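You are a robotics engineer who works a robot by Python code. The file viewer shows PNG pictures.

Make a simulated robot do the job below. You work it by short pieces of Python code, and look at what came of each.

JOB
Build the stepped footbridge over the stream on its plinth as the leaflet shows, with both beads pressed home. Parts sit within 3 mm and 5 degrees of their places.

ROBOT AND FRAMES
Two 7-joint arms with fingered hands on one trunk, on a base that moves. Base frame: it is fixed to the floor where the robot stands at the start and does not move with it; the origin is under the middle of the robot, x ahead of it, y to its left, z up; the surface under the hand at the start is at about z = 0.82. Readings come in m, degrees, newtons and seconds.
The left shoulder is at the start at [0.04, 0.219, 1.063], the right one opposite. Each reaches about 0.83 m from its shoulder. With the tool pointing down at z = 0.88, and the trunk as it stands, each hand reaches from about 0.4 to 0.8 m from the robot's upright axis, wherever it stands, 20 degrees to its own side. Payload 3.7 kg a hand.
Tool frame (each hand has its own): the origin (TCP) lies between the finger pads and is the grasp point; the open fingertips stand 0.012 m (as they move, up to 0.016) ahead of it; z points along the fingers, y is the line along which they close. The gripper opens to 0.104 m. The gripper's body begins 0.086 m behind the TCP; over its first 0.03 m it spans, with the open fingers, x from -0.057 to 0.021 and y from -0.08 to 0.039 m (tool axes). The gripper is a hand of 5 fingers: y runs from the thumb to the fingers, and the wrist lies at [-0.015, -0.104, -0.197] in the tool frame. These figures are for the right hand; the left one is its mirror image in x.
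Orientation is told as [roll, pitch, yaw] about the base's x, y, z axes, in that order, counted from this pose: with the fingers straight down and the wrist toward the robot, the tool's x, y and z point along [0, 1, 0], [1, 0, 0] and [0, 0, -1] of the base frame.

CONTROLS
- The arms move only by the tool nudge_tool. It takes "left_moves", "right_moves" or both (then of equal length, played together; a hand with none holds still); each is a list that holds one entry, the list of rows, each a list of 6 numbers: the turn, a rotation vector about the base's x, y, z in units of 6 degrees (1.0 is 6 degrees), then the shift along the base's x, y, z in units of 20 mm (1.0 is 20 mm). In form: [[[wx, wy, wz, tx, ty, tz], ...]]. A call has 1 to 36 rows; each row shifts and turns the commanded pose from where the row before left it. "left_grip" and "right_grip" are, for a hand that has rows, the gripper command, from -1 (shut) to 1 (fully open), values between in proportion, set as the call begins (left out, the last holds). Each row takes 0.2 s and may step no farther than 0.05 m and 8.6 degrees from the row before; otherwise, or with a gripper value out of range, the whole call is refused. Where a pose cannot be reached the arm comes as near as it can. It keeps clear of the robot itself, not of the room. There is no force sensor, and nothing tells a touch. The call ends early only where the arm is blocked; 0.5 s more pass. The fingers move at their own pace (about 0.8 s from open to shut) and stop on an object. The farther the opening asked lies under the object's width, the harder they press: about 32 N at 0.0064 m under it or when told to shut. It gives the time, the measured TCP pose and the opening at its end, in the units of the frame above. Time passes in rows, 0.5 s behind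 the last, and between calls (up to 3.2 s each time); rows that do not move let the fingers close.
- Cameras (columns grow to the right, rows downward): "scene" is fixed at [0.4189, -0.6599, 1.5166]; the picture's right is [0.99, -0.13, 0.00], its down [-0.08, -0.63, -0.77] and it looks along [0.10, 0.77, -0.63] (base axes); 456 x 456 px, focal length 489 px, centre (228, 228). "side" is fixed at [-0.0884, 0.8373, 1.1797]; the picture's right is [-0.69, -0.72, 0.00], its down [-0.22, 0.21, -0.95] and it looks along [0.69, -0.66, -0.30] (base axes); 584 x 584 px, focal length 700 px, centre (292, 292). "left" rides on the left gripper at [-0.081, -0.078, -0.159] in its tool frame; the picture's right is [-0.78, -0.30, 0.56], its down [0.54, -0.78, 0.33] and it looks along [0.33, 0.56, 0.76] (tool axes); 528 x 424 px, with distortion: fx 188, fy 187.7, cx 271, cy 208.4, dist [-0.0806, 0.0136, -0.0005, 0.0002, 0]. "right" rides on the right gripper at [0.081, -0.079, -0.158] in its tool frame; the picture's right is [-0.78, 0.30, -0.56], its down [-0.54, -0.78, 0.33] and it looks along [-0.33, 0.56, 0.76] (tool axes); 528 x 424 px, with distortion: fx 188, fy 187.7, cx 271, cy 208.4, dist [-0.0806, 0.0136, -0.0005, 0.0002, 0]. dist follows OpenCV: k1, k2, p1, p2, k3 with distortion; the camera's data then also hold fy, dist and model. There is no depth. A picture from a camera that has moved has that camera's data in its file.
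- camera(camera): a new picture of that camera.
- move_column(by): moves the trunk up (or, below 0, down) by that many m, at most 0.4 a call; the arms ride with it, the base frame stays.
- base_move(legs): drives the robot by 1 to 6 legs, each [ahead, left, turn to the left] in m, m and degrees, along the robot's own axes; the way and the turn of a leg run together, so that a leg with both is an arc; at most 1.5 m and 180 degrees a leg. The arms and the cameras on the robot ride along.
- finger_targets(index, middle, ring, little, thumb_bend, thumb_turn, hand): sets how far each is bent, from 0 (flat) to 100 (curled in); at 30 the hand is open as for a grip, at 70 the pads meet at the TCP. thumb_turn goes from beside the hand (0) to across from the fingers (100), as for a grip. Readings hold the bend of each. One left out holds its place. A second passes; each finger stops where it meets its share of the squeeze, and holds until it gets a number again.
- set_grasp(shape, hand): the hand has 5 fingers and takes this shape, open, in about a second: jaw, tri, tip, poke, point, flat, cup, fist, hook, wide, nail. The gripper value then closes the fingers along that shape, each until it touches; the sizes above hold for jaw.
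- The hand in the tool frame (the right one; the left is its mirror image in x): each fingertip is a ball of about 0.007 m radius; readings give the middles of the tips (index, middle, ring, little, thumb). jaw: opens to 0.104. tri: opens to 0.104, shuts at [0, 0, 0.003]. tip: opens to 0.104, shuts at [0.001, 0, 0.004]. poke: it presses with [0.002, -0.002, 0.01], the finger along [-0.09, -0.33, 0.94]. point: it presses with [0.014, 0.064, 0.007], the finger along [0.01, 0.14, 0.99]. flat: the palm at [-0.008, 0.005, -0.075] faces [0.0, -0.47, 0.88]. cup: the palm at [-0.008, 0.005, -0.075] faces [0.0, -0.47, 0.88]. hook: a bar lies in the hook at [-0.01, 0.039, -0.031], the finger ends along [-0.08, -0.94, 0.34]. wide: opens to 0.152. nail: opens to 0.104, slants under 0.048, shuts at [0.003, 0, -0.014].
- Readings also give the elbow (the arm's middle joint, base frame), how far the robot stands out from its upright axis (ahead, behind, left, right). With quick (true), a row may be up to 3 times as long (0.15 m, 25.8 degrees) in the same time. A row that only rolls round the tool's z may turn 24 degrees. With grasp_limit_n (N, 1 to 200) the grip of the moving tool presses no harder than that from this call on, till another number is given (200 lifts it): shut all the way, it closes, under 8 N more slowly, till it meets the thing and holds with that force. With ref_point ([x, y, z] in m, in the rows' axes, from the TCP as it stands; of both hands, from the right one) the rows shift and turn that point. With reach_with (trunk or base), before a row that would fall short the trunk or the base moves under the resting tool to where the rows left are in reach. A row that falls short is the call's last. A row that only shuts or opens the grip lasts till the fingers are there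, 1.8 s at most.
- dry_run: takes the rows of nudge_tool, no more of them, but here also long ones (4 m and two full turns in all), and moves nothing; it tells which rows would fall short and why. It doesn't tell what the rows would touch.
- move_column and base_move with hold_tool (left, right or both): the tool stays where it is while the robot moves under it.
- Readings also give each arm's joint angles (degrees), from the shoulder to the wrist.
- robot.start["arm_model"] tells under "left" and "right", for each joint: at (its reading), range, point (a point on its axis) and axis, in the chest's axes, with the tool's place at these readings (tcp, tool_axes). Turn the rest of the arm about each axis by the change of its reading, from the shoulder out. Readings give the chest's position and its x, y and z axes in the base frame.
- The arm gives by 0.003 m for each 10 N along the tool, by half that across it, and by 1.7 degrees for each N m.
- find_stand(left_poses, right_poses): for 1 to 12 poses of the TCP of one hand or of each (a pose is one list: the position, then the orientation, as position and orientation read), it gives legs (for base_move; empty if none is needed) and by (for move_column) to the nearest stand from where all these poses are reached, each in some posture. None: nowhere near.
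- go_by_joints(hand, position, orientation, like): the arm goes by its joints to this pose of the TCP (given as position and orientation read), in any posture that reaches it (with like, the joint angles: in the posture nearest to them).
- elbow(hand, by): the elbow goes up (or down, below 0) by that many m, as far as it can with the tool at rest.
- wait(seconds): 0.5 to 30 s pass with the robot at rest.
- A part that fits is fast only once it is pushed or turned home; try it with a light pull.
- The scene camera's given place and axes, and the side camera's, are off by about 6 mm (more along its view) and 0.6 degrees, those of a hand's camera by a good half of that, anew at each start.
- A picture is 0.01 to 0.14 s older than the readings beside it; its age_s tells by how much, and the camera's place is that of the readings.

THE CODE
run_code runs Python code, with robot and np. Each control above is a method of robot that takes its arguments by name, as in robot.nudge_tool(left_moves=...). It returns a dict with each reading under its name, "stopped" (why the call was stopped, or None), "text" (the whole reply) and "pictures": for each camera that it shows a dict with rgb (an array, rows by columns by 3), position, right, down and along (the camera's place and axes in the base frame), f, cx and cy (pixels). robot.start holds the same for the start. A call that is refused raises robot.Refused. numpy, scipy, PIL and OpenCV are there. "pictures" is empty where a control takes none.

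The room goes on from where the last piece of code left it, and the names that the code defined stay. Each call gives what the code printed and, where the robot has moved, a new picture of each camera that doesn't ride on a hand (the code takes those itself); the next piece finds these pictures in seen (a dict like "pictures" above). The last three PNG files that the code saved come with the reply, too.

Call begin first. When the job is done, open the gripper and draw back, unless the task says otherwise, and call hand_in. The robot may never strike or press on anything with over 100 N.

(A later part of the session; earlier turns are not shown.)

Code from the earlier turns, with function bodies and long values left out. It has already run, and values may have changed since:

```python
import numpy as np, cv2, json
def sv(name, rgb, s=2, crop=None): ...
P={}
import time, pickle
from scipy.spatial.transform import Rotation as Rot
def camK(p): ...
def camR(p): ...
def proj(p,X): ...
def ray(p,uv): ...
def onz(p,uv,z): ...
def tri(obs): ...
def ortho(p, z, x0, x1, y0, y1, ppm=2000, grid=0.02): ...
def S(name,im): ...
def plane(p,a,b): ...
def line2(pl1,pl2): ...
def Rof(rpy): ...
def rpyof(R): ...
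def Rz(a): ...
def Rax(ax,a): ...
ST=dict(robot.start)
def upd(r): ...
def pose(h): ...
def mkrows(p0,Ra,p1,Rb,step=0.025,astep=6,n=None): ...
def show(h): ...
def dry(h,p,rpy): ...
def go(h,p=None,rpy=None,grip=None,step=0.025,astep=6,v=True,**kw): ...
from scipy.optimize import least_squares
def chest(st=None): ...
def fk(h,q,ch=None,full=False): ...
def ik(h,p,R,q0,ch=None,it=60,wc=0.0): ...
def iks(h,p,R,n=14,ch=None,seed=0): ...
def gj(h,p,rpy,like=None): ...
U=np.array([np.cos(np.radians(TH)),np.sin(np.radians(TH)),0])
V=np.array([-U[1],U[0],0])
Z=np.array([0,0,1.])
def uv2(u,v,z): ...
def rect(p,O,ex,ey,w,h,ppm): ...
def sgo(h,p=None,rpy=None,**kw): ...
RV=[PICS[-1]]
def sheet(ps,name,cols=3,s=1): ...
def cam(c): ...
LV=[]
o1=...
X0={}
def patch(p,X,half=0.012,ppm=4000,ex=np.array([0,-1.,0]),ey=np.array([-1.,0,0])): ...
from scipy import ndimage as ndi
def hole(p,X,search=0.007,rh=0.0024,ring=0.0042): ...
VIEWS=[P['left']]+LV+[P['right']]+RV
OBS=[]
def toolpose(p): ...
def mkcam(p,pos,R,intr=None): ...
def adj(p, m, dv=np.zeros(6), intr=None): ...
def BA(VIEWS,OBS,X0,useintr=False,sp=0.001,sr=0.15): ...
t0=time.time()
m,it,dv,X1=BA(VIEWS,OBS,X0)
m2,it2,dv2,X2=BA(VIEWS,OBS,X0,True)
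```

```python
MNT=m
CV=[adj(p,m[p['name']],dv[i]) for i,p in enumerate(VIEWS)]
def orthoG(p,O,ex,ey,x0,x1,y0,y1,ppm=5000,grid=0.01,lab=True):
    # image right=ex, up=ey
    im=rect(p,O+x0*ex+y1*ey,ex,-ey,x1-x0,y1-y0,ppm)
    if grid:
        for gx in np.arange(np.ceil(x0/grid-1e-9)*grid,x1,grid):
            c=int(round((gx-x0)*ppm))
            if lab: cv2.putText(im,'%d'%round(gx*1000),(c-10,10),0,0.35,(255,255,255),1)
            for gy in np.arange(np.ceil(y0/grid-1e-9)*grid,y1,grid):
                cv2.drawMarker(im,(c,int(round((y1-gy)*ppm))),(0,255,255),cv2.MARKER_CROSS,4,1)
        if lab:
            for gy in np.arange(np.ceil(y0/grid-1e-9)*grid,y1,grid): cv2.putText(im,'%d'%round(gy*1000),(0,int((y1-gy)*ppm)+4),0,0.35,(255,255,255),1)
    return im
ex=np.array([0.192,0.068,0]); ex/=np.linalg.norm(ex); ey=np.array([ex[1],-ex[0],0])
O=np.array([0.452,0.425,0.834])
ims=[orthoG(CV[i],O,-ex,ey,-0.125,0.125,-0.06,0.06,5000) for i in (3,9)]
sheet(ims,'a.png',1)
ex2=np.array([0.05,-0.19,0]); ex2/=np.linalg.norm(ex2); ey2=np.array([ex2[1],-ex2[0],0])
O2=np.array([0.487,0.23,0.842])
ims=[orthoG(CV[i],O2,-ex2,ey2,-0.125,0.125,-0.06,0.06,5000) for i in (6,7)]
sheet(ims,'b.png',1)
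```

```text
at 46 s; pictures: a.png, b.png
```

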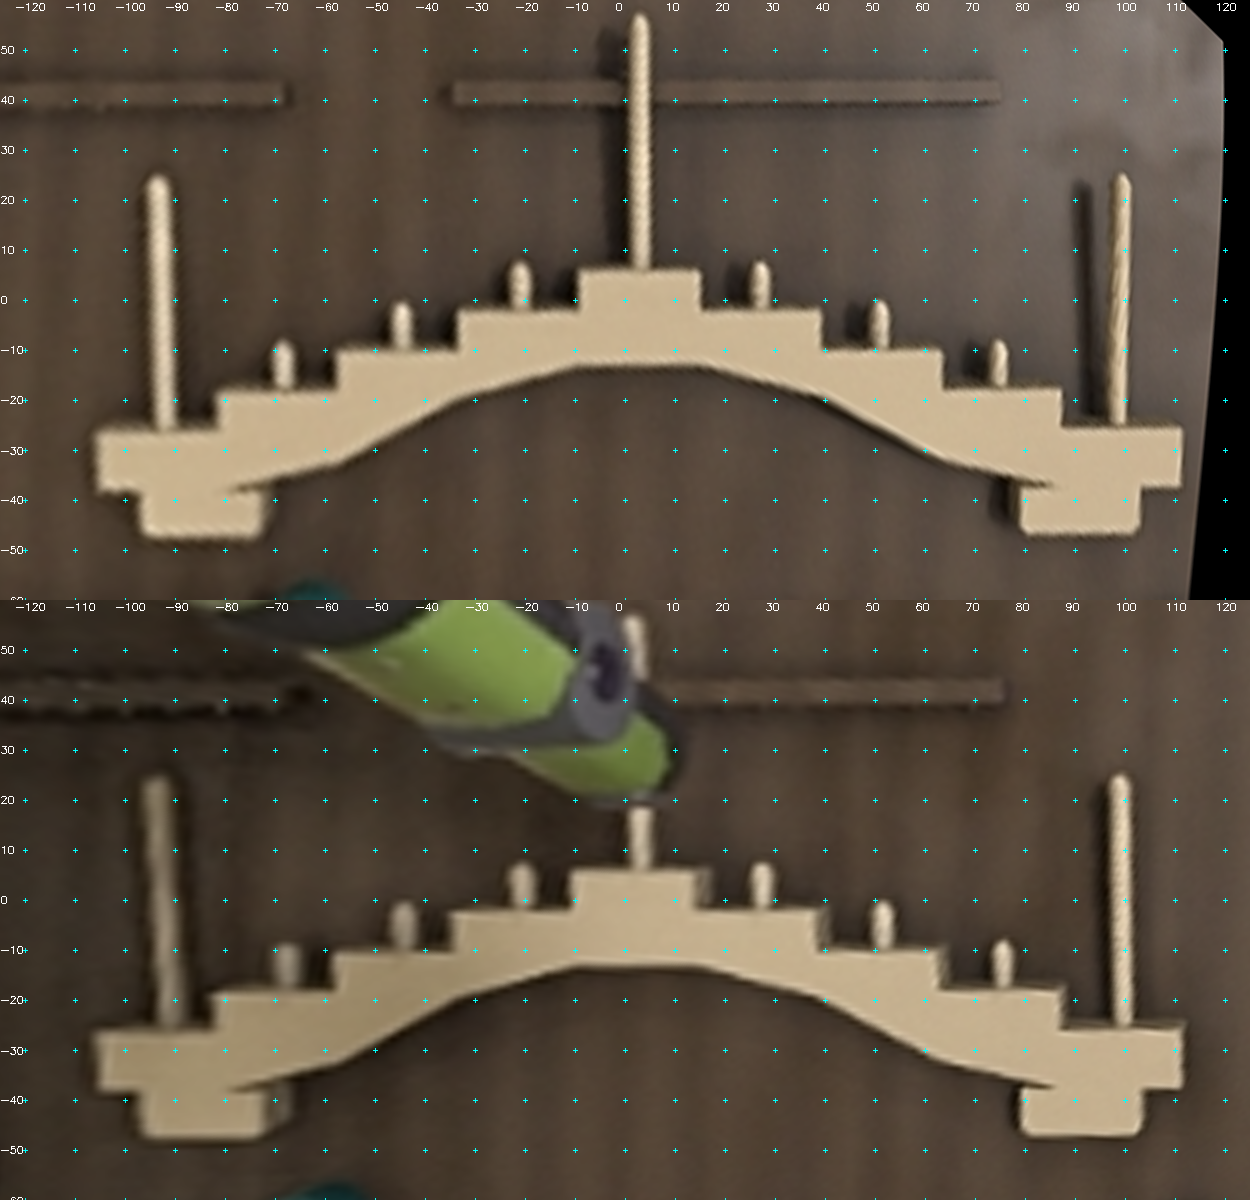

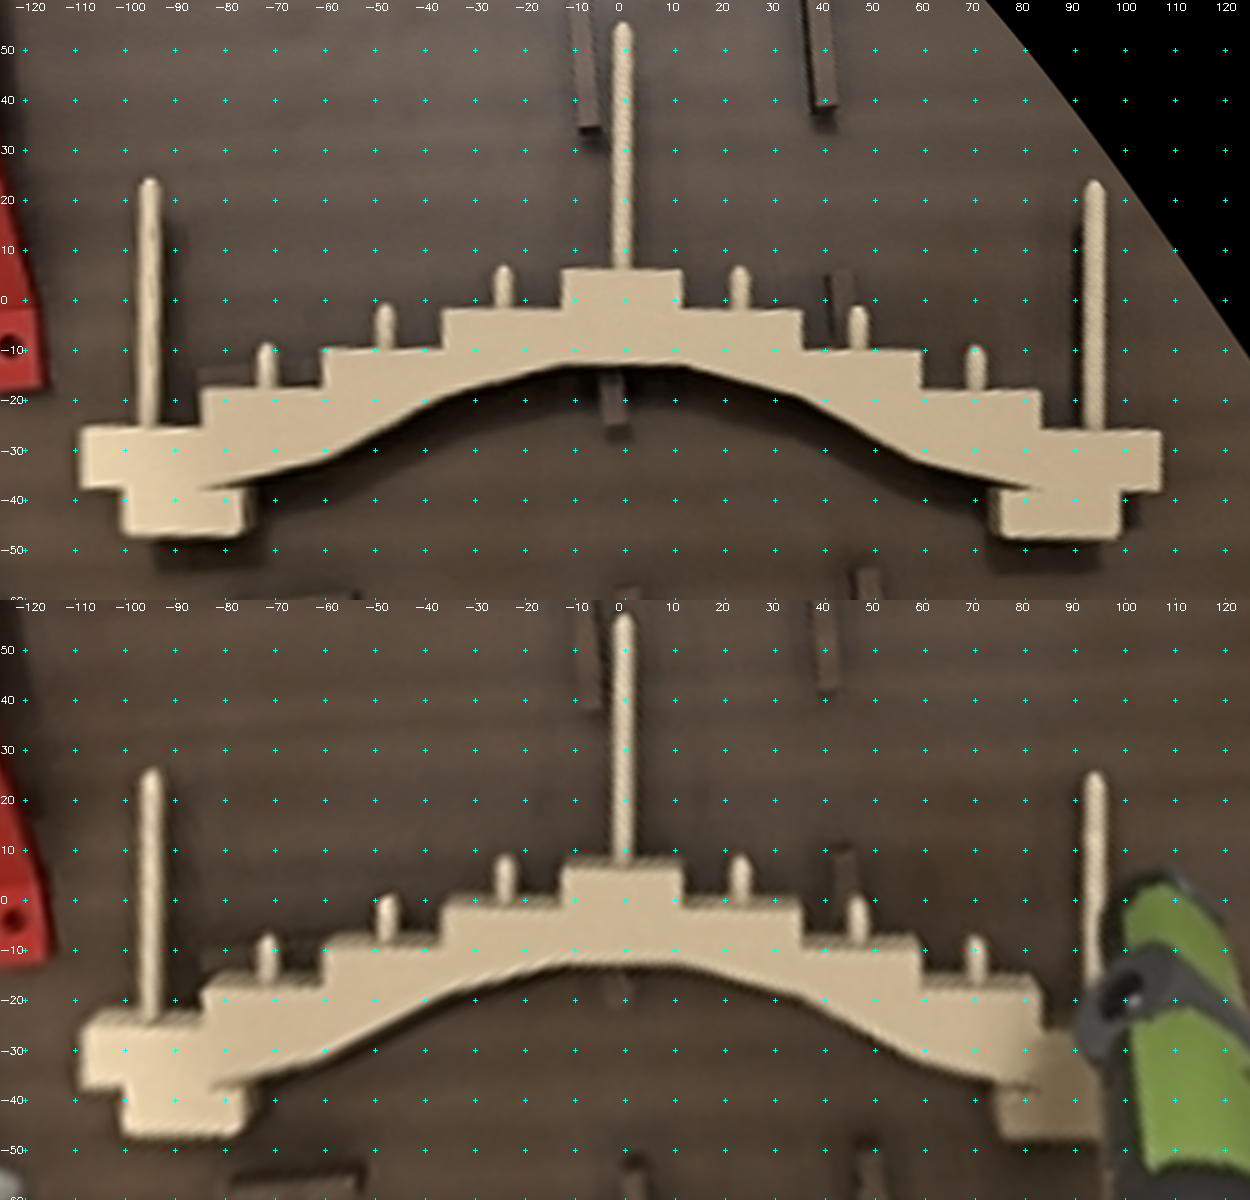

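```python
def grip(h,g,lim=None,n=1):
    a={h+'_moves':[[[0.]*6]*n],h+'_grip':float(g)}
    if lim: a['grasp_limit_n']=lim
    return upd(robot.nudge_tool(**a))
def shape(h,s): return upd(robot.set_grasp(shape=s,hand=h))
def tips(h): return np.array(ST[h+'_fingertips'])
go('left',(0.42,0.38,1.02),(0,0,-20)); sgo('left',(0.27,0.52,1.03),(0,0,44))
ims=[]
def crop(p,X,r,s):
    u,v=proj(p,X)[0]; M=np.array([[s,0,r*s-u*s],[0,s,r*s-v*s]],float)
    return cv2.warpAffine(np.asarray(p['rgb']).astype(np.uint8),M,(int(2*r*s),int(2*r*s)),flags=cv2.INTER_CUBIC)
for sh in('nail','tri','tip'):
    shape('left',sh)
    for w in ((0.07,0.048,0.034,0.022,0.01,0) if sh=='nail' else (0.03,0.008)):
        grip('left',2*w/0.104-1)
        print(sh,w,ST['left_gripper_width'],ST['left_bend'],(tips('left')*1000).round(1).tolist())
        if w not in(0.07,0.01): ims.append(crop(cam('side'),pose('left')[0]+[0,0,0.035],95,2))
sheet(ims,'a.png',4)
```

```text
left p [0.419  0.3792 1.0231] err mm [-1.  -0.8  3.1] rpy [0.2, 0.1, -20.0] aerr [ 0.2  0.  -0. ] w 0.1039
left p [0.2699 0.5191 1.0314] err mm [-0.1 -0.9  1.4] rpy [0.1, -0.1, 43.8] aerr [ 0.1 -0.  -0.2] w 0.1039
nail 0.07 0.0705 [43.0, 93.0, 95.0, 96.0, 43.0, 100.0] [[0.4, 41.9, 3.0], [8.9, -4.2, -46.3], [25.0, -6.8, -55.2], [35.7, -8.7, -61.9], [0.9, -43.4, 1.7]]
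nail 0.048 0.0478 [60.0, 93.0, 95.0, 96.0, 39.0, 100.0] [[-1.0, 30.7, -12.2], [8.9, -4.2, -46.3], [25.0, -6.8, -55.2], [36.2, -7.7, -61.7], [-1.0, -31.4, -13.7]]
nail 0.034 0.0333 [69.0, 93.0, 95.0, 96.0, 50.0, 100.0] [[-1.5, 24.1, -13.9], [8.9, -4.2, -46.3], [25.0, -6.8, -55.2], [37.2, -8.5, -60.6], [-1.6, -24.3, -14.6]]
nail 0.022 0.0221 [72.0, 93.0, 95.0, 96.0, 50.0, 100.0] [[-1.7, 18.2, -14.3], [8.9, -4.2, -46.3], [25.0, -6.8, -55.2], [35.7, -8.1, -61.3], [-1.7, -18.8, -15.1]]
nail 0.01 0.0114 [74.0, 93.0, 95.0, 96.0, 50.0, 100.0] [[-2.4, 12.0, -13.9], [8.9, -4.2, -46.3], [25.0, -6.8, -55.2], [35.7, -8.8, -62.0], [-3.2, -13.4, -14.8]]
nail 0 0.0 [76.0, 93.0, 95.0, 96.0, 51.0, 100.0] [[-4.1, 5.2, -12.9], [8.9, -4.2, -46.3], [25.0, -6.8, -55.2], [35.7, -8.8, -62.0], [-2.2, -6.8, -14.9]]
tri 0.03 0.0289 [59.0, 59.0, 95.0, 96.0, 59.0, 100.0] [[-8.3, 21.7, 4.2], [8.6, 21.3, 3.5], [25.0, -6.8, -55.2], [35.7, -8.8, -62.0], [0.8, -22.4, 3.4]]
tri 0.008 0.0079 [67.0, 67.0, 95.0, 96.0, 67.0, 100.0] [[-9.4, 10.7, 3.8], [9.1, 10.4, 3.7], [25.0, -6.8, -55.2], [35.7, -8.8, -62.0], [-0.4, -12.2, 3.5]]
tip 0.03 0.0295 [58.0, 93.0, 95.0, 96.0, 58.0, 100.0] [[-1.7, 22.3, 3.8], [9.6, -4.5, -47.0], [25.5, -6.8, -56.0], [36.5, -7.6, -62.0], [0.2, -23.5, 3.5]]
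tip 0.008 0.0099 [67.0, 93.0, 95.0, 96.0, 67.0, 100.0] [[-1.8, 9.7, 4.2], [9.6, -4.5, -47.0], [25.0, -7.1, -55.3], [36.5, -7.7, -60.8], [-0.1, -11.8, 3.3]]
at 68 s; pictures: scene, side, a.png
```

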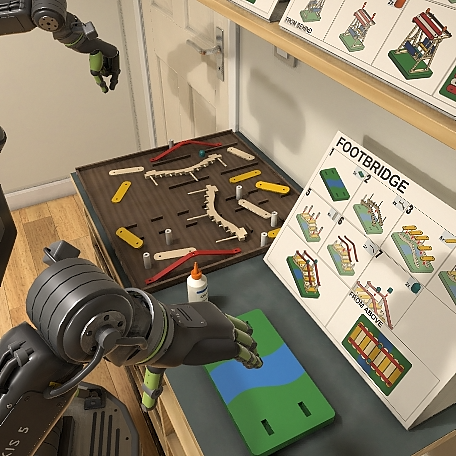

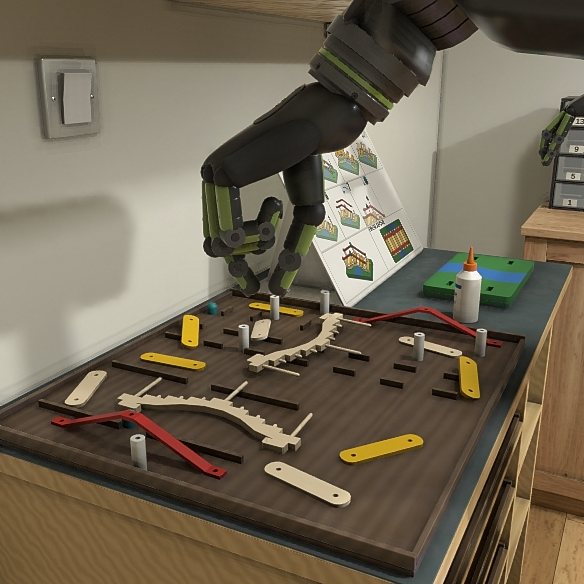

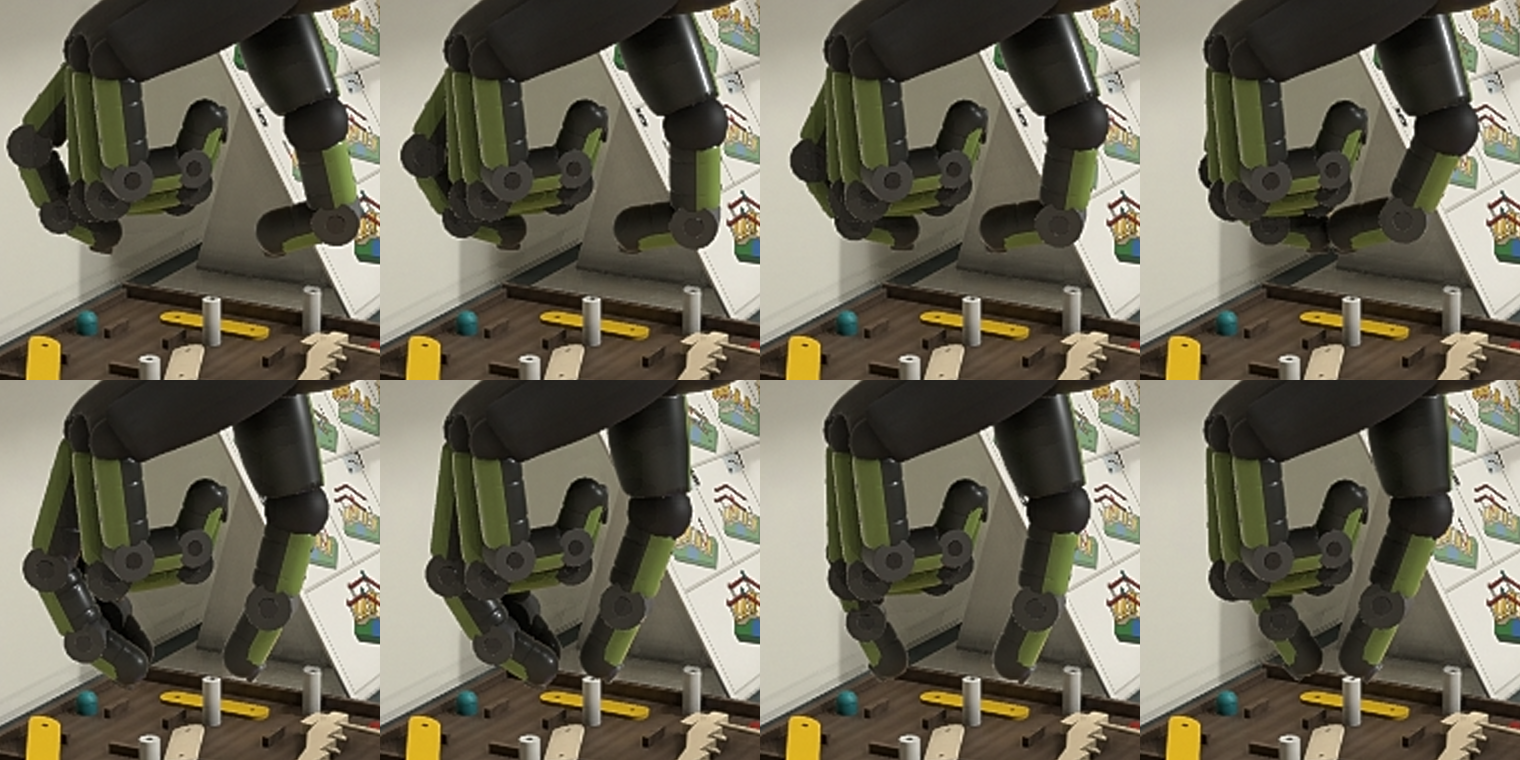

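```python
shape('left','tri')
go('left',(0.40,0.42,1.03),(0,0,0))
Op=np.array([0.522,-0.203,0.838])
ims=[orthoG(CV[i],Op,-V,U,-0.13,0.13,-0.08,0.08,3000,0.01,False) for i in (11,12,13,16)]
sheet(ims,'a.png',2)
```

```text
left p [0.4008 0.4191 1.032 ] err mm [ 0.8 -0.9  2. ] rpy [0.2, 0.0, 0.0] aerr [0.2 0.  0. ] w 0.0971
at 72 s; pictures: scene, side, a.png
```

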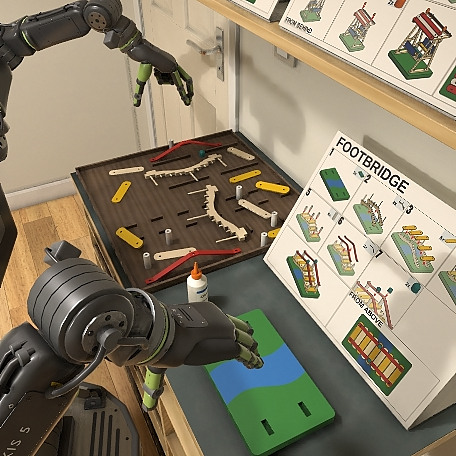

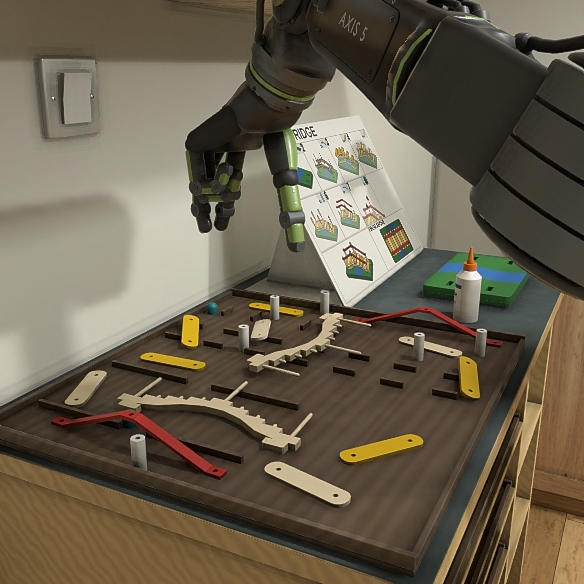

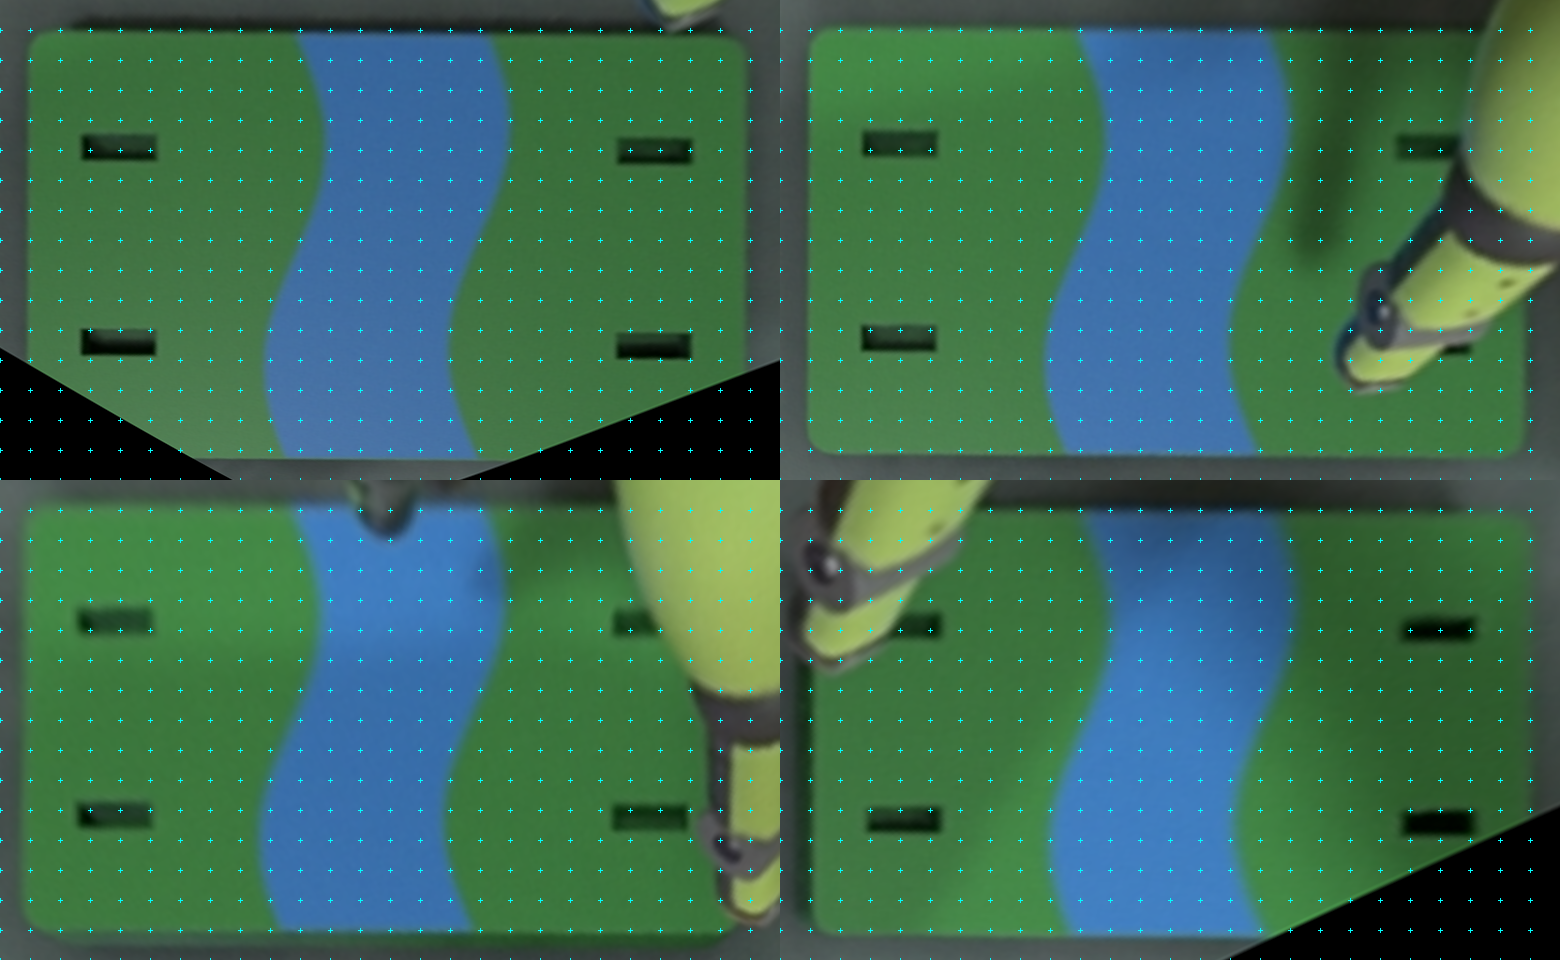

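```python
LIB=r'''
def earclip(P):
    P=np.array(P,float); idx=list(range(len(P))); T=[]
    cr=lambda a,b:a[0]*b[1]-a[1]*b[0]
    while len(idx)>3:
        for k in range(len(idx)):
            a,b,c=idx[k-1],idx[k],idx[(k+1)%len(idx)]
            if cr(P[b]-P[a],P[c]-P[b])<=1e-14: continue
            if any(cr(P[b]-P[a],P[j]-P[a])>=-1e-14 and cr(P[c]-P[b],P[j]-P[b])>=-1e-14 and cr(P[a]-P[c],P[j]-P[c])>=-1e-14 for j in idx if j not in(a,b,c)): continue
            T.append((a,b,c)); idx.pop(k); break
        else: break
    T.append(tuple(idx[:3])); return T
def prism(poly,z0,z1):
    P=np.array(poly,float)
    if np.sum(P[:,0]*np.roll(P[:,1],-1)-P[:,1]*np.roll(P[:,0],-1))<0: P=P[::-1]
    n=len(P); Vv=np.r_[np.c_[P,np.full(n,z0)],np.c_[P,np.full(n,z1)]]; T=earclip(P)
    F=[(c,b,a) for a,b,c in T]+[(a+n,b+n,c+n) for a,b,c in T]
    for i in range(n): j=(i+1)%n; F+=[(i,j,j+n),(i,j+n,i+n)]
    return Vv,np.array(F)
def revolve(prof,n=16,c=(0,0,0)):
    a=np.arange(n)*2*np.pi/n; Vv=[]; F=[]
    for r,z in prof: Vv+=[(r*np.cos(t),r*np.sin(t),z) for t in a]
    for k in range(len(prof)-1):
        for i in range(n): j=(i+1)%n; F+=[(k*n+i,k*n+j,k*n+n+j),(k*n+i,k*n+n+j,k*n+n+i)]
    L=(len(prof)-1)*n
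    for i in range(1,n-1): F+=[(0,i+1,i),(L,L+i,L+i+1)]
    return np.array(Vv)+c,np.array(F)
class Mesh:
    def __init__(s,parts,tex=(),holes=()):
        Vv=[];F=[];o=0
        for v,f in parts: Vv.append(v); F.append(f+o); o+=len(v)
        s.V=np.concatenate(Vv); s.F=np.concatenate(F)
        N=np.cross(s.V[s.F[:,1]]-s.V[s.F[:,0]],s.V[s.F[:,2]]-s.V[s.F[:,0]]); s.N=N/(np.linalg.norm(N,axis=1,keepdims=True)+1e-30)
        d={}
        for fi,f in enumerate(s.F):
            for k in range(3): d[(f[k],f[(k+1)%3])]=fi
        s.E=np.array([(a,b,fi,d[(b,a)]) for (a,b),fi in d.items() if a<b and (b,a) in d and s.N[fi]@s.N[d[(b,a)]]<0.9999])
        s.tex=list(tex); s.holes=np.array(holes)
        s.c=(s.V.min(0)+s.V.max(0))/2; s.r=np.linalg.norm(s.V-s.c,axis=1).max()
    def samples(s,C,ds=0.0025):
        # returns points, tangents, outward vectors, kind
        fr=np.einsum('ij,ij->i',s.N,C-s.V[s.F[:,0]])>0
        out=[]
        def seg(a,b,o,kind):
            L=np.linalg.norm(b-a)
            if L<1e-5: return
            k=int(L/ds+np.random.RandomState(int(abs(a.sum()*1e6+b[0]*3e6))%9999).rand())
            mg=min(0.0012,L/2) if L>0.005 else 0
            for t in (np.arange(k)+.5)/max(k,1): out.append(np.r_[a+(b-a)*(mg+t*(L-2*mg))/L,(b-a)/L,o,kind])
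        for a,b,f1,f2 in s.E[fr[s.E[:,2]]!=fr[s.E[:,3]]]:
            seg(s.V[a],s.V[b],s.N[f1]+s.N[f2],0)
        for pts,nrm,kind in s.tex:
            for a,b in zip(pts[:-1],pts[1:]):
                if (C-a)@nrm>0.25*np.linalg.norm(C-a): seg(a,b,np.cross(nrm,b-a),kind)
        return np.array(out).reshape(-1,10)
def occl(C,Pn,Vw,F,eps=0.0012):
    d=Pn-C; L=np.linalg.norm(d,axis=1); d=d/L[:,None]
    a=Vw[F[:,0]]; e1=Vw[F[:,1]]-a; e2=Vw[F[:,2]]-a; s=C-a
    n=np.cross(e2,e1); det=d@n.T; det[np.abs(det)<1e-16]=1e-16
    q=np.cross(s,e1); u=(d@np.cross(e2,s).T)/det; v=(d@q.T)/det; t=np.einsum('ij,ij->i',e2,q)[None]/det
    return ((u>=0)&(v>=0)&(u+v<=1)&(t>0)&(t<L[:,None]-eps)).any(1)
def circ(c,r,n=14): a=np.linspace(0,2*np.pi,n+1); return np.c_[c[0]+r*np.cos(a),c[1]+r*np.sin(a),np.full(n+1,c[2])]
def iscol(c,col):
    r,g,b=c[...,0],c[...,1],c[...,2]
    if col=='wood': return (r>85)&(r>g*1.0)&(g>b*1.05)&(b>0.5*r)&(r<g*1.3)
    if col=='yellow': return (r>90)&(b<0.55*g)&(r>g*1.04)
    if col=='green': return (g>r*1.25)&(g>b*1.15)
    if col=='blue': return (b>r*1.4)&(b>g*1.15)
    if col=='plinth': return iscol(c,'green')|iscol(c,'blue')
    if col=='red': return (r>g*1.6)&(r>50)
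    if col=='white': return (b>85)&(b>0.82*r)&(b<1.2*r)
    if col=='teal': return (g>r*1.4)&(b>r*1.4)&(b<g*1.3)
class Obj:
    def __init__(s,mesh,col,p,R): s.m=mesh; s.col=col; s.p=np.array(p,float); s.R=np.array(R,float)
    def W(s,X): return np.array(X)@s.R.T+s.p
    def copy(s): return Obj(s.m,s.col,s.p,s.R)
def vis_samples(p,o,others):
    C=p['position']; sm=o.m.samples(o.R.T@(C-o.p))
    if len(sm)==0: return sm
    Pw=o.W(sm[:,:3]); uv=proj(p,Pw); H,W=p['rgb'].shape[:2]
    dz=(Pw-C)@np.array(p['along'])
    ok=(uv[:,0]>4)&(uv[:,0]<W-5)&(uv[:,1]>4)&(uv[:,1]<H-5)&(dz>0.45*np.linalg.norm(Pw-C,axis=1))
    if p.get('mask') is not None: ok[ok]&=~p['mask'][uv[ok,1].astype(int),uv[ok,0].astype(int)]
    sm=sm[ok]; Pw=Pw[ok]
    if len(sm)==0: return sm
    ov=sm[:,6:9]/np.linalg.norm(sm[:,6:9],axis=1,keepdims=True)
    d=Pw-C; d/=np.linalg.norm(d,axis=1,keepdims=True)
    nn=np.cross(d,sm[:,3:6]@o.R.T); nn/=np.linalg.norm(nn,axis=1,keepdims=True)+1e-12; nn*=np.sign(np.einsum('ij,ij->i',nn,ov@o.R.T))[:,None]
    hid=np.zeros(len(sm),bool); sil=sm[:,9]==0
    for q in [o]+[x for x in others if x is not o]:
        Vw=q.W(q.m.V); cc=q.W(q.m.c)-C
        near=np.linalg.norm(np.cross(d,cc),axis=1)<q.m.r+0.004
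        if not near.any(): continue
        if q is o:
            hid[near]|=occl(C,(Pw+nn*0.0003*sil[:,None])[near],Vw,q.m.F)
        else:
            for k in(-0.0015,0.0015): hid[near]|=occl(C,(Pw+nn*k)[near],Vw,q.m.F,0.002)
        if q.col==o.col:
            s2=near&sil
            hid[s2]|=occl(C,(Pw+nn*0.0018+d*0.1)[s2],Vw,q.m.F)
    return sm[~hid]
def match(p,o,sm,rng):
    Pw=o.W(sm[:,:3]); uv=proj(p,Pw); t=proj(p,Pw+1e-4*sm[:,3:6]@o.R.T)-uv; tl=np.linalg.norm(t,axis=1,keepdims=True); t/=tl+1e-12
    n=np.c_[-t[:,1],t[:,0]]; ov=sm[:,6:9]/np.linalg.norm(sm[:,6:9],axis=1,keepdims=True)
    n*=np.sign(np.einsum('ij,ij->i',n,proj(p,Pw+1e-4*ov@o.R.T)-uv))[:,None]
    h=0.25; pad=7; ss=np.arange(-rng-pad*h,rng+pad*h+1e-6,h)
    if 'f32' not in p: p['f32']=np.asarray(p['rgb']).astype(np.float32)
    pr=0
    for k in(-0.7,0,0.7):
        g=(uv[:,None]+ss[None,:,None]*n[:,None]+k*t[:,None]).astype(np.float32)
        pr=pr+cv2.remap(p['f32'],g[...,0],g[...,1],cv2.INTER_CUBIC,borderMode=cv2.BORDER_REPLICATE)/3
    m=len(ss)-2*pad
    G=pr[:,pad-3:pad-3+m]-pr[:,pad+3:pad+3+m]; ci=pr[:,pad-5:pad-5+m]; co=pr[:,pad+6:pad+6+m]
    kind=sm[:,9]; mag=np.linalg.norm(G,axis=2)
    good=iscol(ci,o.col)
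    if o.col in('wood','white','yellow','red','teal'):
        sameo=iscol(co,o.col)&(co.sum(2)>0.72*ci.sum(2)); good&=~sameo
        if o.col in('wood','white'): good&=G[...,0]>0
    if o.col=='plinth':
        good=np.where((kind==0)[:,None],good&~iscol(co,'plinth')&(co.max(2)<1.35*co.min(2)+4),good)
        good=np.where((kind==1)[:,None],iscol(ci,'green')&(G[...,1]>0)&(co[...,1]>=co[...,0]-3),good)
        good=np.where((kind==2)[:,None],iscol(pr[:,0:m],'green')&iscol(pr[:,2*pad:2*pad+m],'blue'),good)
    else:
        good=np.where((kind==1)[:,None],iscol(ci,o.col)&(G.sum(2)>0),good)
    pk=np.zeros_like(good); pk[:,1:-1]=(mag[:,1:-1]>=mag[:,:-2])&(mag[:,1:-1]>mag[:,2:])
    s0=ss[pad:pad+m]
    sc=np.where(pk&good&(mag>10),np.sqrt(mag)*np.exp(-(s0/rng)**2*0.7)[None],0)
    j=sc.argmax(1); I=np.arange(len(j)); ok=(sc[I,j]>0)&(tl[:,0]>0.25*1e-4*p['f']/np.linalg.norm(Pw-p['position'],axis=1)); j=np.clip(j,1,m-2)
    a,b,c=mag[I,j-1],mag[I,j],mag[I,j+1]; off=s0[j]+h*np.clip(0.5*(a-c)/(a-2*b+c-1e-9),-1,1)
    return ok,uv+off[:,None]*n,n,np.clip(b/50,0.2,1)
def movecam(p,d):
    dR=Rot.from_rotvec(d[3:]).as_matrix(); piv=p.get('piv',p['position'])
    p['position']=piv+d[:3]+dR@(p['position']-piv); R=dR@camR(p); p['right'],p['down'],p['along']=R[:,0].copy(),R[:,1].copy(),R[:,2].copy()
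    if 'piv' in p: p['piv']=piv+d[:3]
def fit(views,objs,free={},camsig=(0.001,0.2),rngs=(5,3,2,1.5,1.5),occ=(),v=True,sig=0.45):
    # free: {obj: sigma 6-vector (m, deg) in the object's own axes}; cameras get corrected in place
    fo=list(free); nv=len(views); npar=6*(nv+len(fo)); tot=np.zeros(npar)
    cs=[p.get('sig',camsig) for p in views]
    pri=np.concatenate([np.r_[[max(c[0],1e-7)]*3,[np.radians(max(c[1],1e-5))]*3] for c in cs]+[np.r_[np.maximum(free[o][:3],1e-7),np.radians(np.maximum(free[o][3:],1e-5))] for o in fo])
    allo=list(objs)+list(occ); SM={}
    for it,rng in enumerate(rngs):
        M=[]
        for vi,p in enumerate(views):
            for o in objs:
                if it in(0,2): SM[vi,id(o)]=vis_samples(p,o,allo)
                sm=SM[vi,id(o)]
                if len(sm)==0: continue
                ok,uv,n,w=match(p,o,sm,rng*p.get('rs',1))
                if ok.sum()>2: M.append((vi,o,sm[ok,:3],uv[ok],n[ok],w[ok],len(sm)))
        for inner in range(4):
            A=np.diag(1/pri**2); b=-tot/pri**2; stats=[]
            for vi,o,X,uv,n,w,ns in M:
                p=views[vi]; Pw=o.W(X); u0=proj(p,Pw); r=np.einsum('ij,ij->i',u0-uv,n)
                g=np.stack([np.einsum('ij,ij->i',proj(p,Pw+1e-5*e)-u0,n)/1e-5 for e in np.eye(3)],1)
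                J=np.zeros((len(r),npar)); J[:,6*vi:6*vi+3]=-g; J[:,6*vi+3:6*vi+6]=-np.cross(Pw-p.get('piv',p['position']),g)
                if o in free:
                    k=6*(nv+fo.index(o)); J[:,k:k+3]=g@o.R; J[:,k+3:k+6]=np.cross(X,g@o.R)
                c=max(0.4,rng*0.5/(1+inner*0.5)); ww=w/(1+(r/c)**2)/sig**2
                A+=J.T@(J*ww[:,None]); b-=J.T@(ww*r); stats.append((vi,o.col,len(r),ns,round(float(np.median(np.abs(r))),2)))
            Ds=1/np.sqrt(np.diag(A)); d=Ds*np.linalg.solve(A*Ds*Ds[:,None],b*Ds); tot+=d
            for vi,p in enumerate(views): movecam(p,d[6*vi:6*vi+6])
            for k,o in enumerate(fo):
                e=d[6*(nv+k):6*(nv+k)+6]; o.p=o.p+o.R@e[:3]; o.R=o.R@Rot.from_rotvec(e[3:]).as_matrix()
    cov=np.sqrt(np.diag(np.linalg.inv(A*Ds*Ds[:,None])))*Ds
    sc=np.r_[1000,1000,1000,57.3,57.3,57.3]
    for k,o in enumerate(fo): o.sd=cov[6*(nv+k):6*(nv+k)+6]*sc
    for vi,p in enumerate(views): p['M']=[(x[1],x[3]) for x in M if x[0]==vi]; p['sd']=cov[6*vi:6*vi+6]*sc
    if v:
        print(' fit',' '.join('%d%s:%d/%d(%.2f)'%(s[0],s[1][0],s[2],s[3],s[4]) for s in stats))
        if v>1:
            for vi in range(nv): print('  cam',vi,(tot[6*vi:6*vi+6]*sc).round(2),'sd',(cov[6*vi:6*vi+6]*sc).round(2))
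            for k,o in enumerate(fo): print('  obj',o.col,(tot[6*(nv+k):6*(nv+k)+6]*sc).round(2),'sd',o.sd.round(2))
    return stats
def overlay(p,objs,X,r=70,s=4,occ=(),ry=None):
    ry=ry or r; u,v=proj(p,X)[0]; M=np.array([[s,0,r*s-u*s],[0,s,ry*s-v*s]],float)
    im=cv2.warpAffine(np.asarray(p['rgb']).astype(np.uint8),M,(int(2*r*s),int(2*ry*s)),flags=cv2.INTER_CUBIC)
    for o in objs:
        sm=vis_samples(p,o,list(objs)+list(occ))
        if len(sm)==0: continue
        for a in proj(p,o.W(sm[:,:3]))@M[:,:2].T+M[:,2]: cv2.circle(im,(int(a[0]*8),int(a[1]*8)),7,(255,0,255) if o.col!='red' else (0,255,255),-1,cv2.LINE_AA,3)
    return im
'''
open('lib1.py','w').write(LIB); exec(LIB)
mm=0.001
half=[(12,44),(12,36),(36,36),(36,28),(60,28),(60,20),(84,20),(84,12),(108,12),(108,0),(100,0),(100,-9),(99,-10),(77,-10),(76,-9),(76,-0.01),(84,0),(60,6),(36,18.5),(12,25)]
poly=np.array(half+[(-x,y) for x,y in half[::-1]])*mm
v,f=prism(poly,-0.004,0.004); v=np.c_[v[:,0],-v[:,2],v[:,1]]
STEP={i:(44-8*abs(i))*mm for i in range(-4,5)}
def archmesh(LP=0.0515,LS=0.010):
    parts=[(v,f)]
    for i in range(-4,5):
        L=LP if i%4==0 else LS
        parts.append(revolve([(0.002,0),(0.002,L-0.0025),(0.001,L)],12,(i*0.024,0,STEP[i])))
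    return Mesh(parts)
ARCH=archmesh()
def rrect(a,b,r,n=5):
    o=[]
    for k,(sx,sy) in enumerate([(1,1),(-1,1),(-1,-1),(1,-1)]):
        for t in np.linspace(0,np.pi/2,n)+k*np.pi/2: o.append((sx*(a-r)+r*np.cos(t),sy*(b-r)+r*np.sin(t)))
    return np.array(o)
def plinthmesh(a=0.118,b=0.070,stream=None):
    tex=[]
    for sx in(-1,1):
        for sy in(-1,1):
            c=np.array([sx*0.088,sy*0.032,0]); tex.append((c+np.array([(1,1,0),(-1,1,0),(-1,-1,0),(1,-1,0),(1,1,0)])*[0.0123,0.0043,0],Z,1))
    if stream is not None: tex+=[(stream[0],Z,2),(stream[1],Z,2)]
    return Mesh([prism(rrect(a,b,0.008),-0.018,0)],tex)
PL=Obj(plinthmesh(),'plinth',[0.5205,-0.2025,0.841],np.c_[-V,U,Z])
vs=[dict(CV[i]) for i in(11,12,13,15,16)]
for p in vs: p['piv']=toolpose(p)[0]
fit(vs,[PL],{PL:[.005]*3+[1,1,2]},v=2); print(PL.p,Rot.from_matrix(PL.R).as_euler('xyz',degrees=True))
sheet([overlay(p,[PL],PL.p,130,2,ry=110) for p in vs],'a.png',3)
```

```text
fit 0p:242/321(0.07) 1p:301/401(0.05) 2p:291/417(0.16) 3p:218/416(0.12) 4p:263/358(0.15)
  cam 0 [ 0.39  0.69 -0.51  0.   -0.04  0.05] sd [0.53 0.55 0.53 0.14 0.15 0.09]
  cam 1 [-0.1  -0.   -0.06 -0.   -0.05  0.02] sd [0.51 0.5  0.5  0.13 0.15 0.09]
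  cam 2 [-0.4  -0.42  0.2   0.06 -0.04 -0.06] sd [0.53 0.52 0.56 0.14 0.15 0.11]
  cam 3 [ 0.06 -0.41  0.93  0.05  0.08 -0.02] sd [0.6  0.6  0.59 0.16 0.16 0.11]
  cam 4 [ 0.09  0.13 -0.57 -0.06 -0.04 -0.01] sd [0.61 0.55 0.65 0.13 0.16 0.1 ]
  obj plinth [-0.7  -0.62  0.2   0.12  0.1  -0.33] sd [0.49 0.49 0.48 0.13 0.12 0.09]
[ 0.5197 -0.2021  0.8412] [  0.115    0.1011 -70.7267]
at 72 s; pictures: a.png
```

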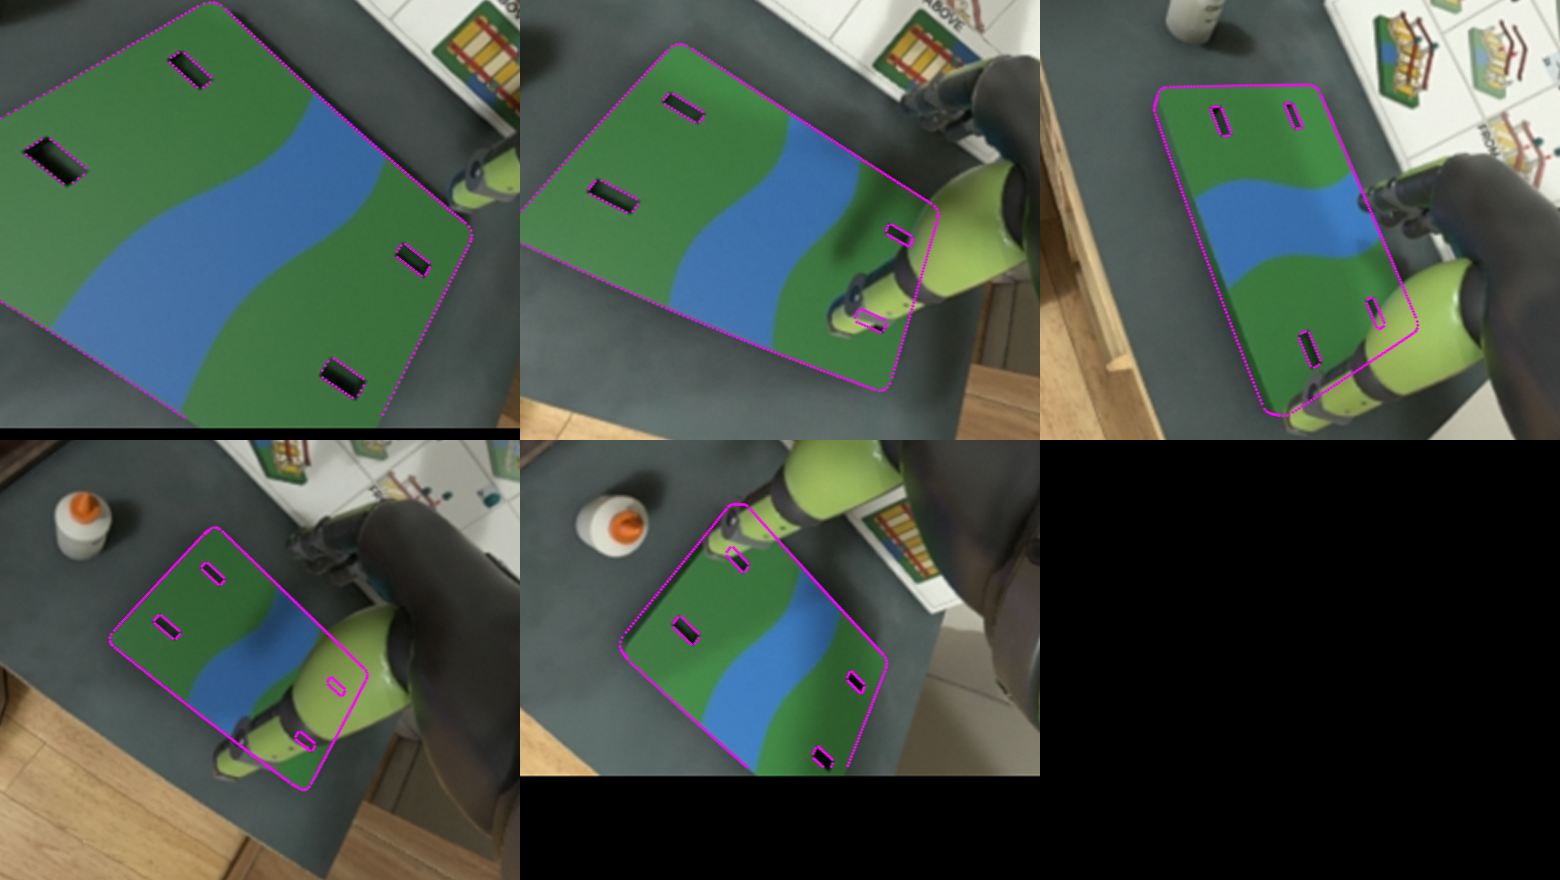

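```python
# stream edges
E=[[],[]]
for p in vs[:3]:
    im=rect(p,PL.W([-0.06,0.07,0]),PL.R[:,0],-PL.R[:,1],0.12,0.14,4000).astype(float)
    d=im[...,2]-im[...,1]
    for r in range(8,552,4):
        row=d[r]; 
        if im[r].sum(1).min()<60: continue
        b=np.where(row>15)[0]
        if len(b)<200: continue
        for k,j in enumerate((b[0],b[-1])):
            seg=row[j-16:j+17]
            if len(seg)<33 or min(seg[0],seg[-1])>-25: continue
            mid=(seg[0]+seg[-1])/2; s_=seg if k==0 else seg[::-1]; i=np.argmax(s_>mid); t=i-1+(mid-s_[i-1])/(s_[i]-s_[i-1])
            x=j-16+t if k==0 else j+16-t
            E[k].append(((x+.5)/4000-0.06,0.07-(r+.5)/4000))
STREAM=[]
for k in(0,1):
    e=np.array(E[k]); c=np.polyfit(e[:,1],e[:,0],7); res=e[:,0]-np.polyval(c,e[:,1]); ok=np.abs(res)<0.0006; c=np.polyfit(e[ok,1],e[ok,0],7); print(len(e),ok.sum(),res[ok].std())
    ys=np.linspace(-0.066,0.066,45); pts=np.c_[np.polyval(c,ys),ys,0*ys]
    STREAM.append(pts[::-1] if k==0 else pts)
def plinthmesh(a=0.118,b=0.070,t=0.018):
    tex=[]
    for sx in(-1,1):
        for sy in(-1,1):
            c=np.array([sx*0.088,sy*0.032,0]); tex.append((c+np.array([(1,1,0),(-1,1,0),(-1,-1,0),(1,-1,0),(1,1,0)])*[0.0123,0.0043,0],Z,1))
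    tex+=[(STREAM[0],Z,2),(STREAM[1],Z,2)]
    return Mesh([prism(rrect(a,b,0.008),-t,0)],tex)
for t in(0.016,0.018,0.020):
    PL.m=plinthmesh(t=t); fit(vs,[PL],{PL:[.002]*3+[.01,.01,2]})
def stadium(L,Wd,n=9):
    r=Wd/2; return np.array([(L/2-r+r*np.cos(t),r*np.sin(t)) for t in np.linspace(-np.pi/2,np.pi/2,n)]+[(-L/2+r-r*np.cos(t),-r*np.sin(t)) for t in np.linspace(-np.pi/2,np.pi/2,n)])
def frame(a,b,zup=Z):
    ex=(b-a)/np.linalg.norm(b-a); ey=np.cross(zup,ex); ey/=np.linalg.norm(ey); return np.c_[ex,ey,np.cross(ex,ey)]
ims=[]
for n,vi in(('Y5',9),('N3',18),('N4',2),('Y4',8)):
    R=frame(X1[n+'a'],X1[n+'b']); ims.append(orthoG(CV[vi],(X1[n+'a']+X1[n+'b'])/2,R[:,0],R[:,1],-0.05,0.05,-0.018,0.018,8000,0.005))
sheet(ims,'a.png',2)
R=frame(X1['R1a'],X1['R1b']); c=(X1['R1a']+X1['R1b'])/2
ims=[orthoG(CV[18],c,R[:,0],R[:,1],-0.11,0.11,-0.02,0.02,7000,0.01),orthoG(CV[18],X1['R1m'],R[:,0],R[:,1],-0.11,0.11,-0.02,0.02,7000,0.01),orthoG(CV[13],c+0.006*np.array([0.34,-0.94,0]),R[:,0],Z,-0.11,0.11,-0.01,0.045,7000,0.01)]
sheet(ims,'b.png',1)
```

```text
401 401 0.00011869476961650648
401 401 0.0001489614079021085
 fit 0p:348/428(0.08) 1p:404/508(0.06) 2p:398/521(0.12) 3p:305/520(0.13) 4p:367/462(0.12)
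 fit 0p:346/428(0.08) 1p:397/508(0.07) 2p:399/524(0.15) 3p:310/523(0.12) 4p:367/465(0.16)
 fit 0p:346/428(0.08) 1p:396/508(0.07) 2p:396/523(0.15) 3p:311/524(0.14) 4p:366/465(0.17)
at 72 s; pictures: a.png, b.png
```

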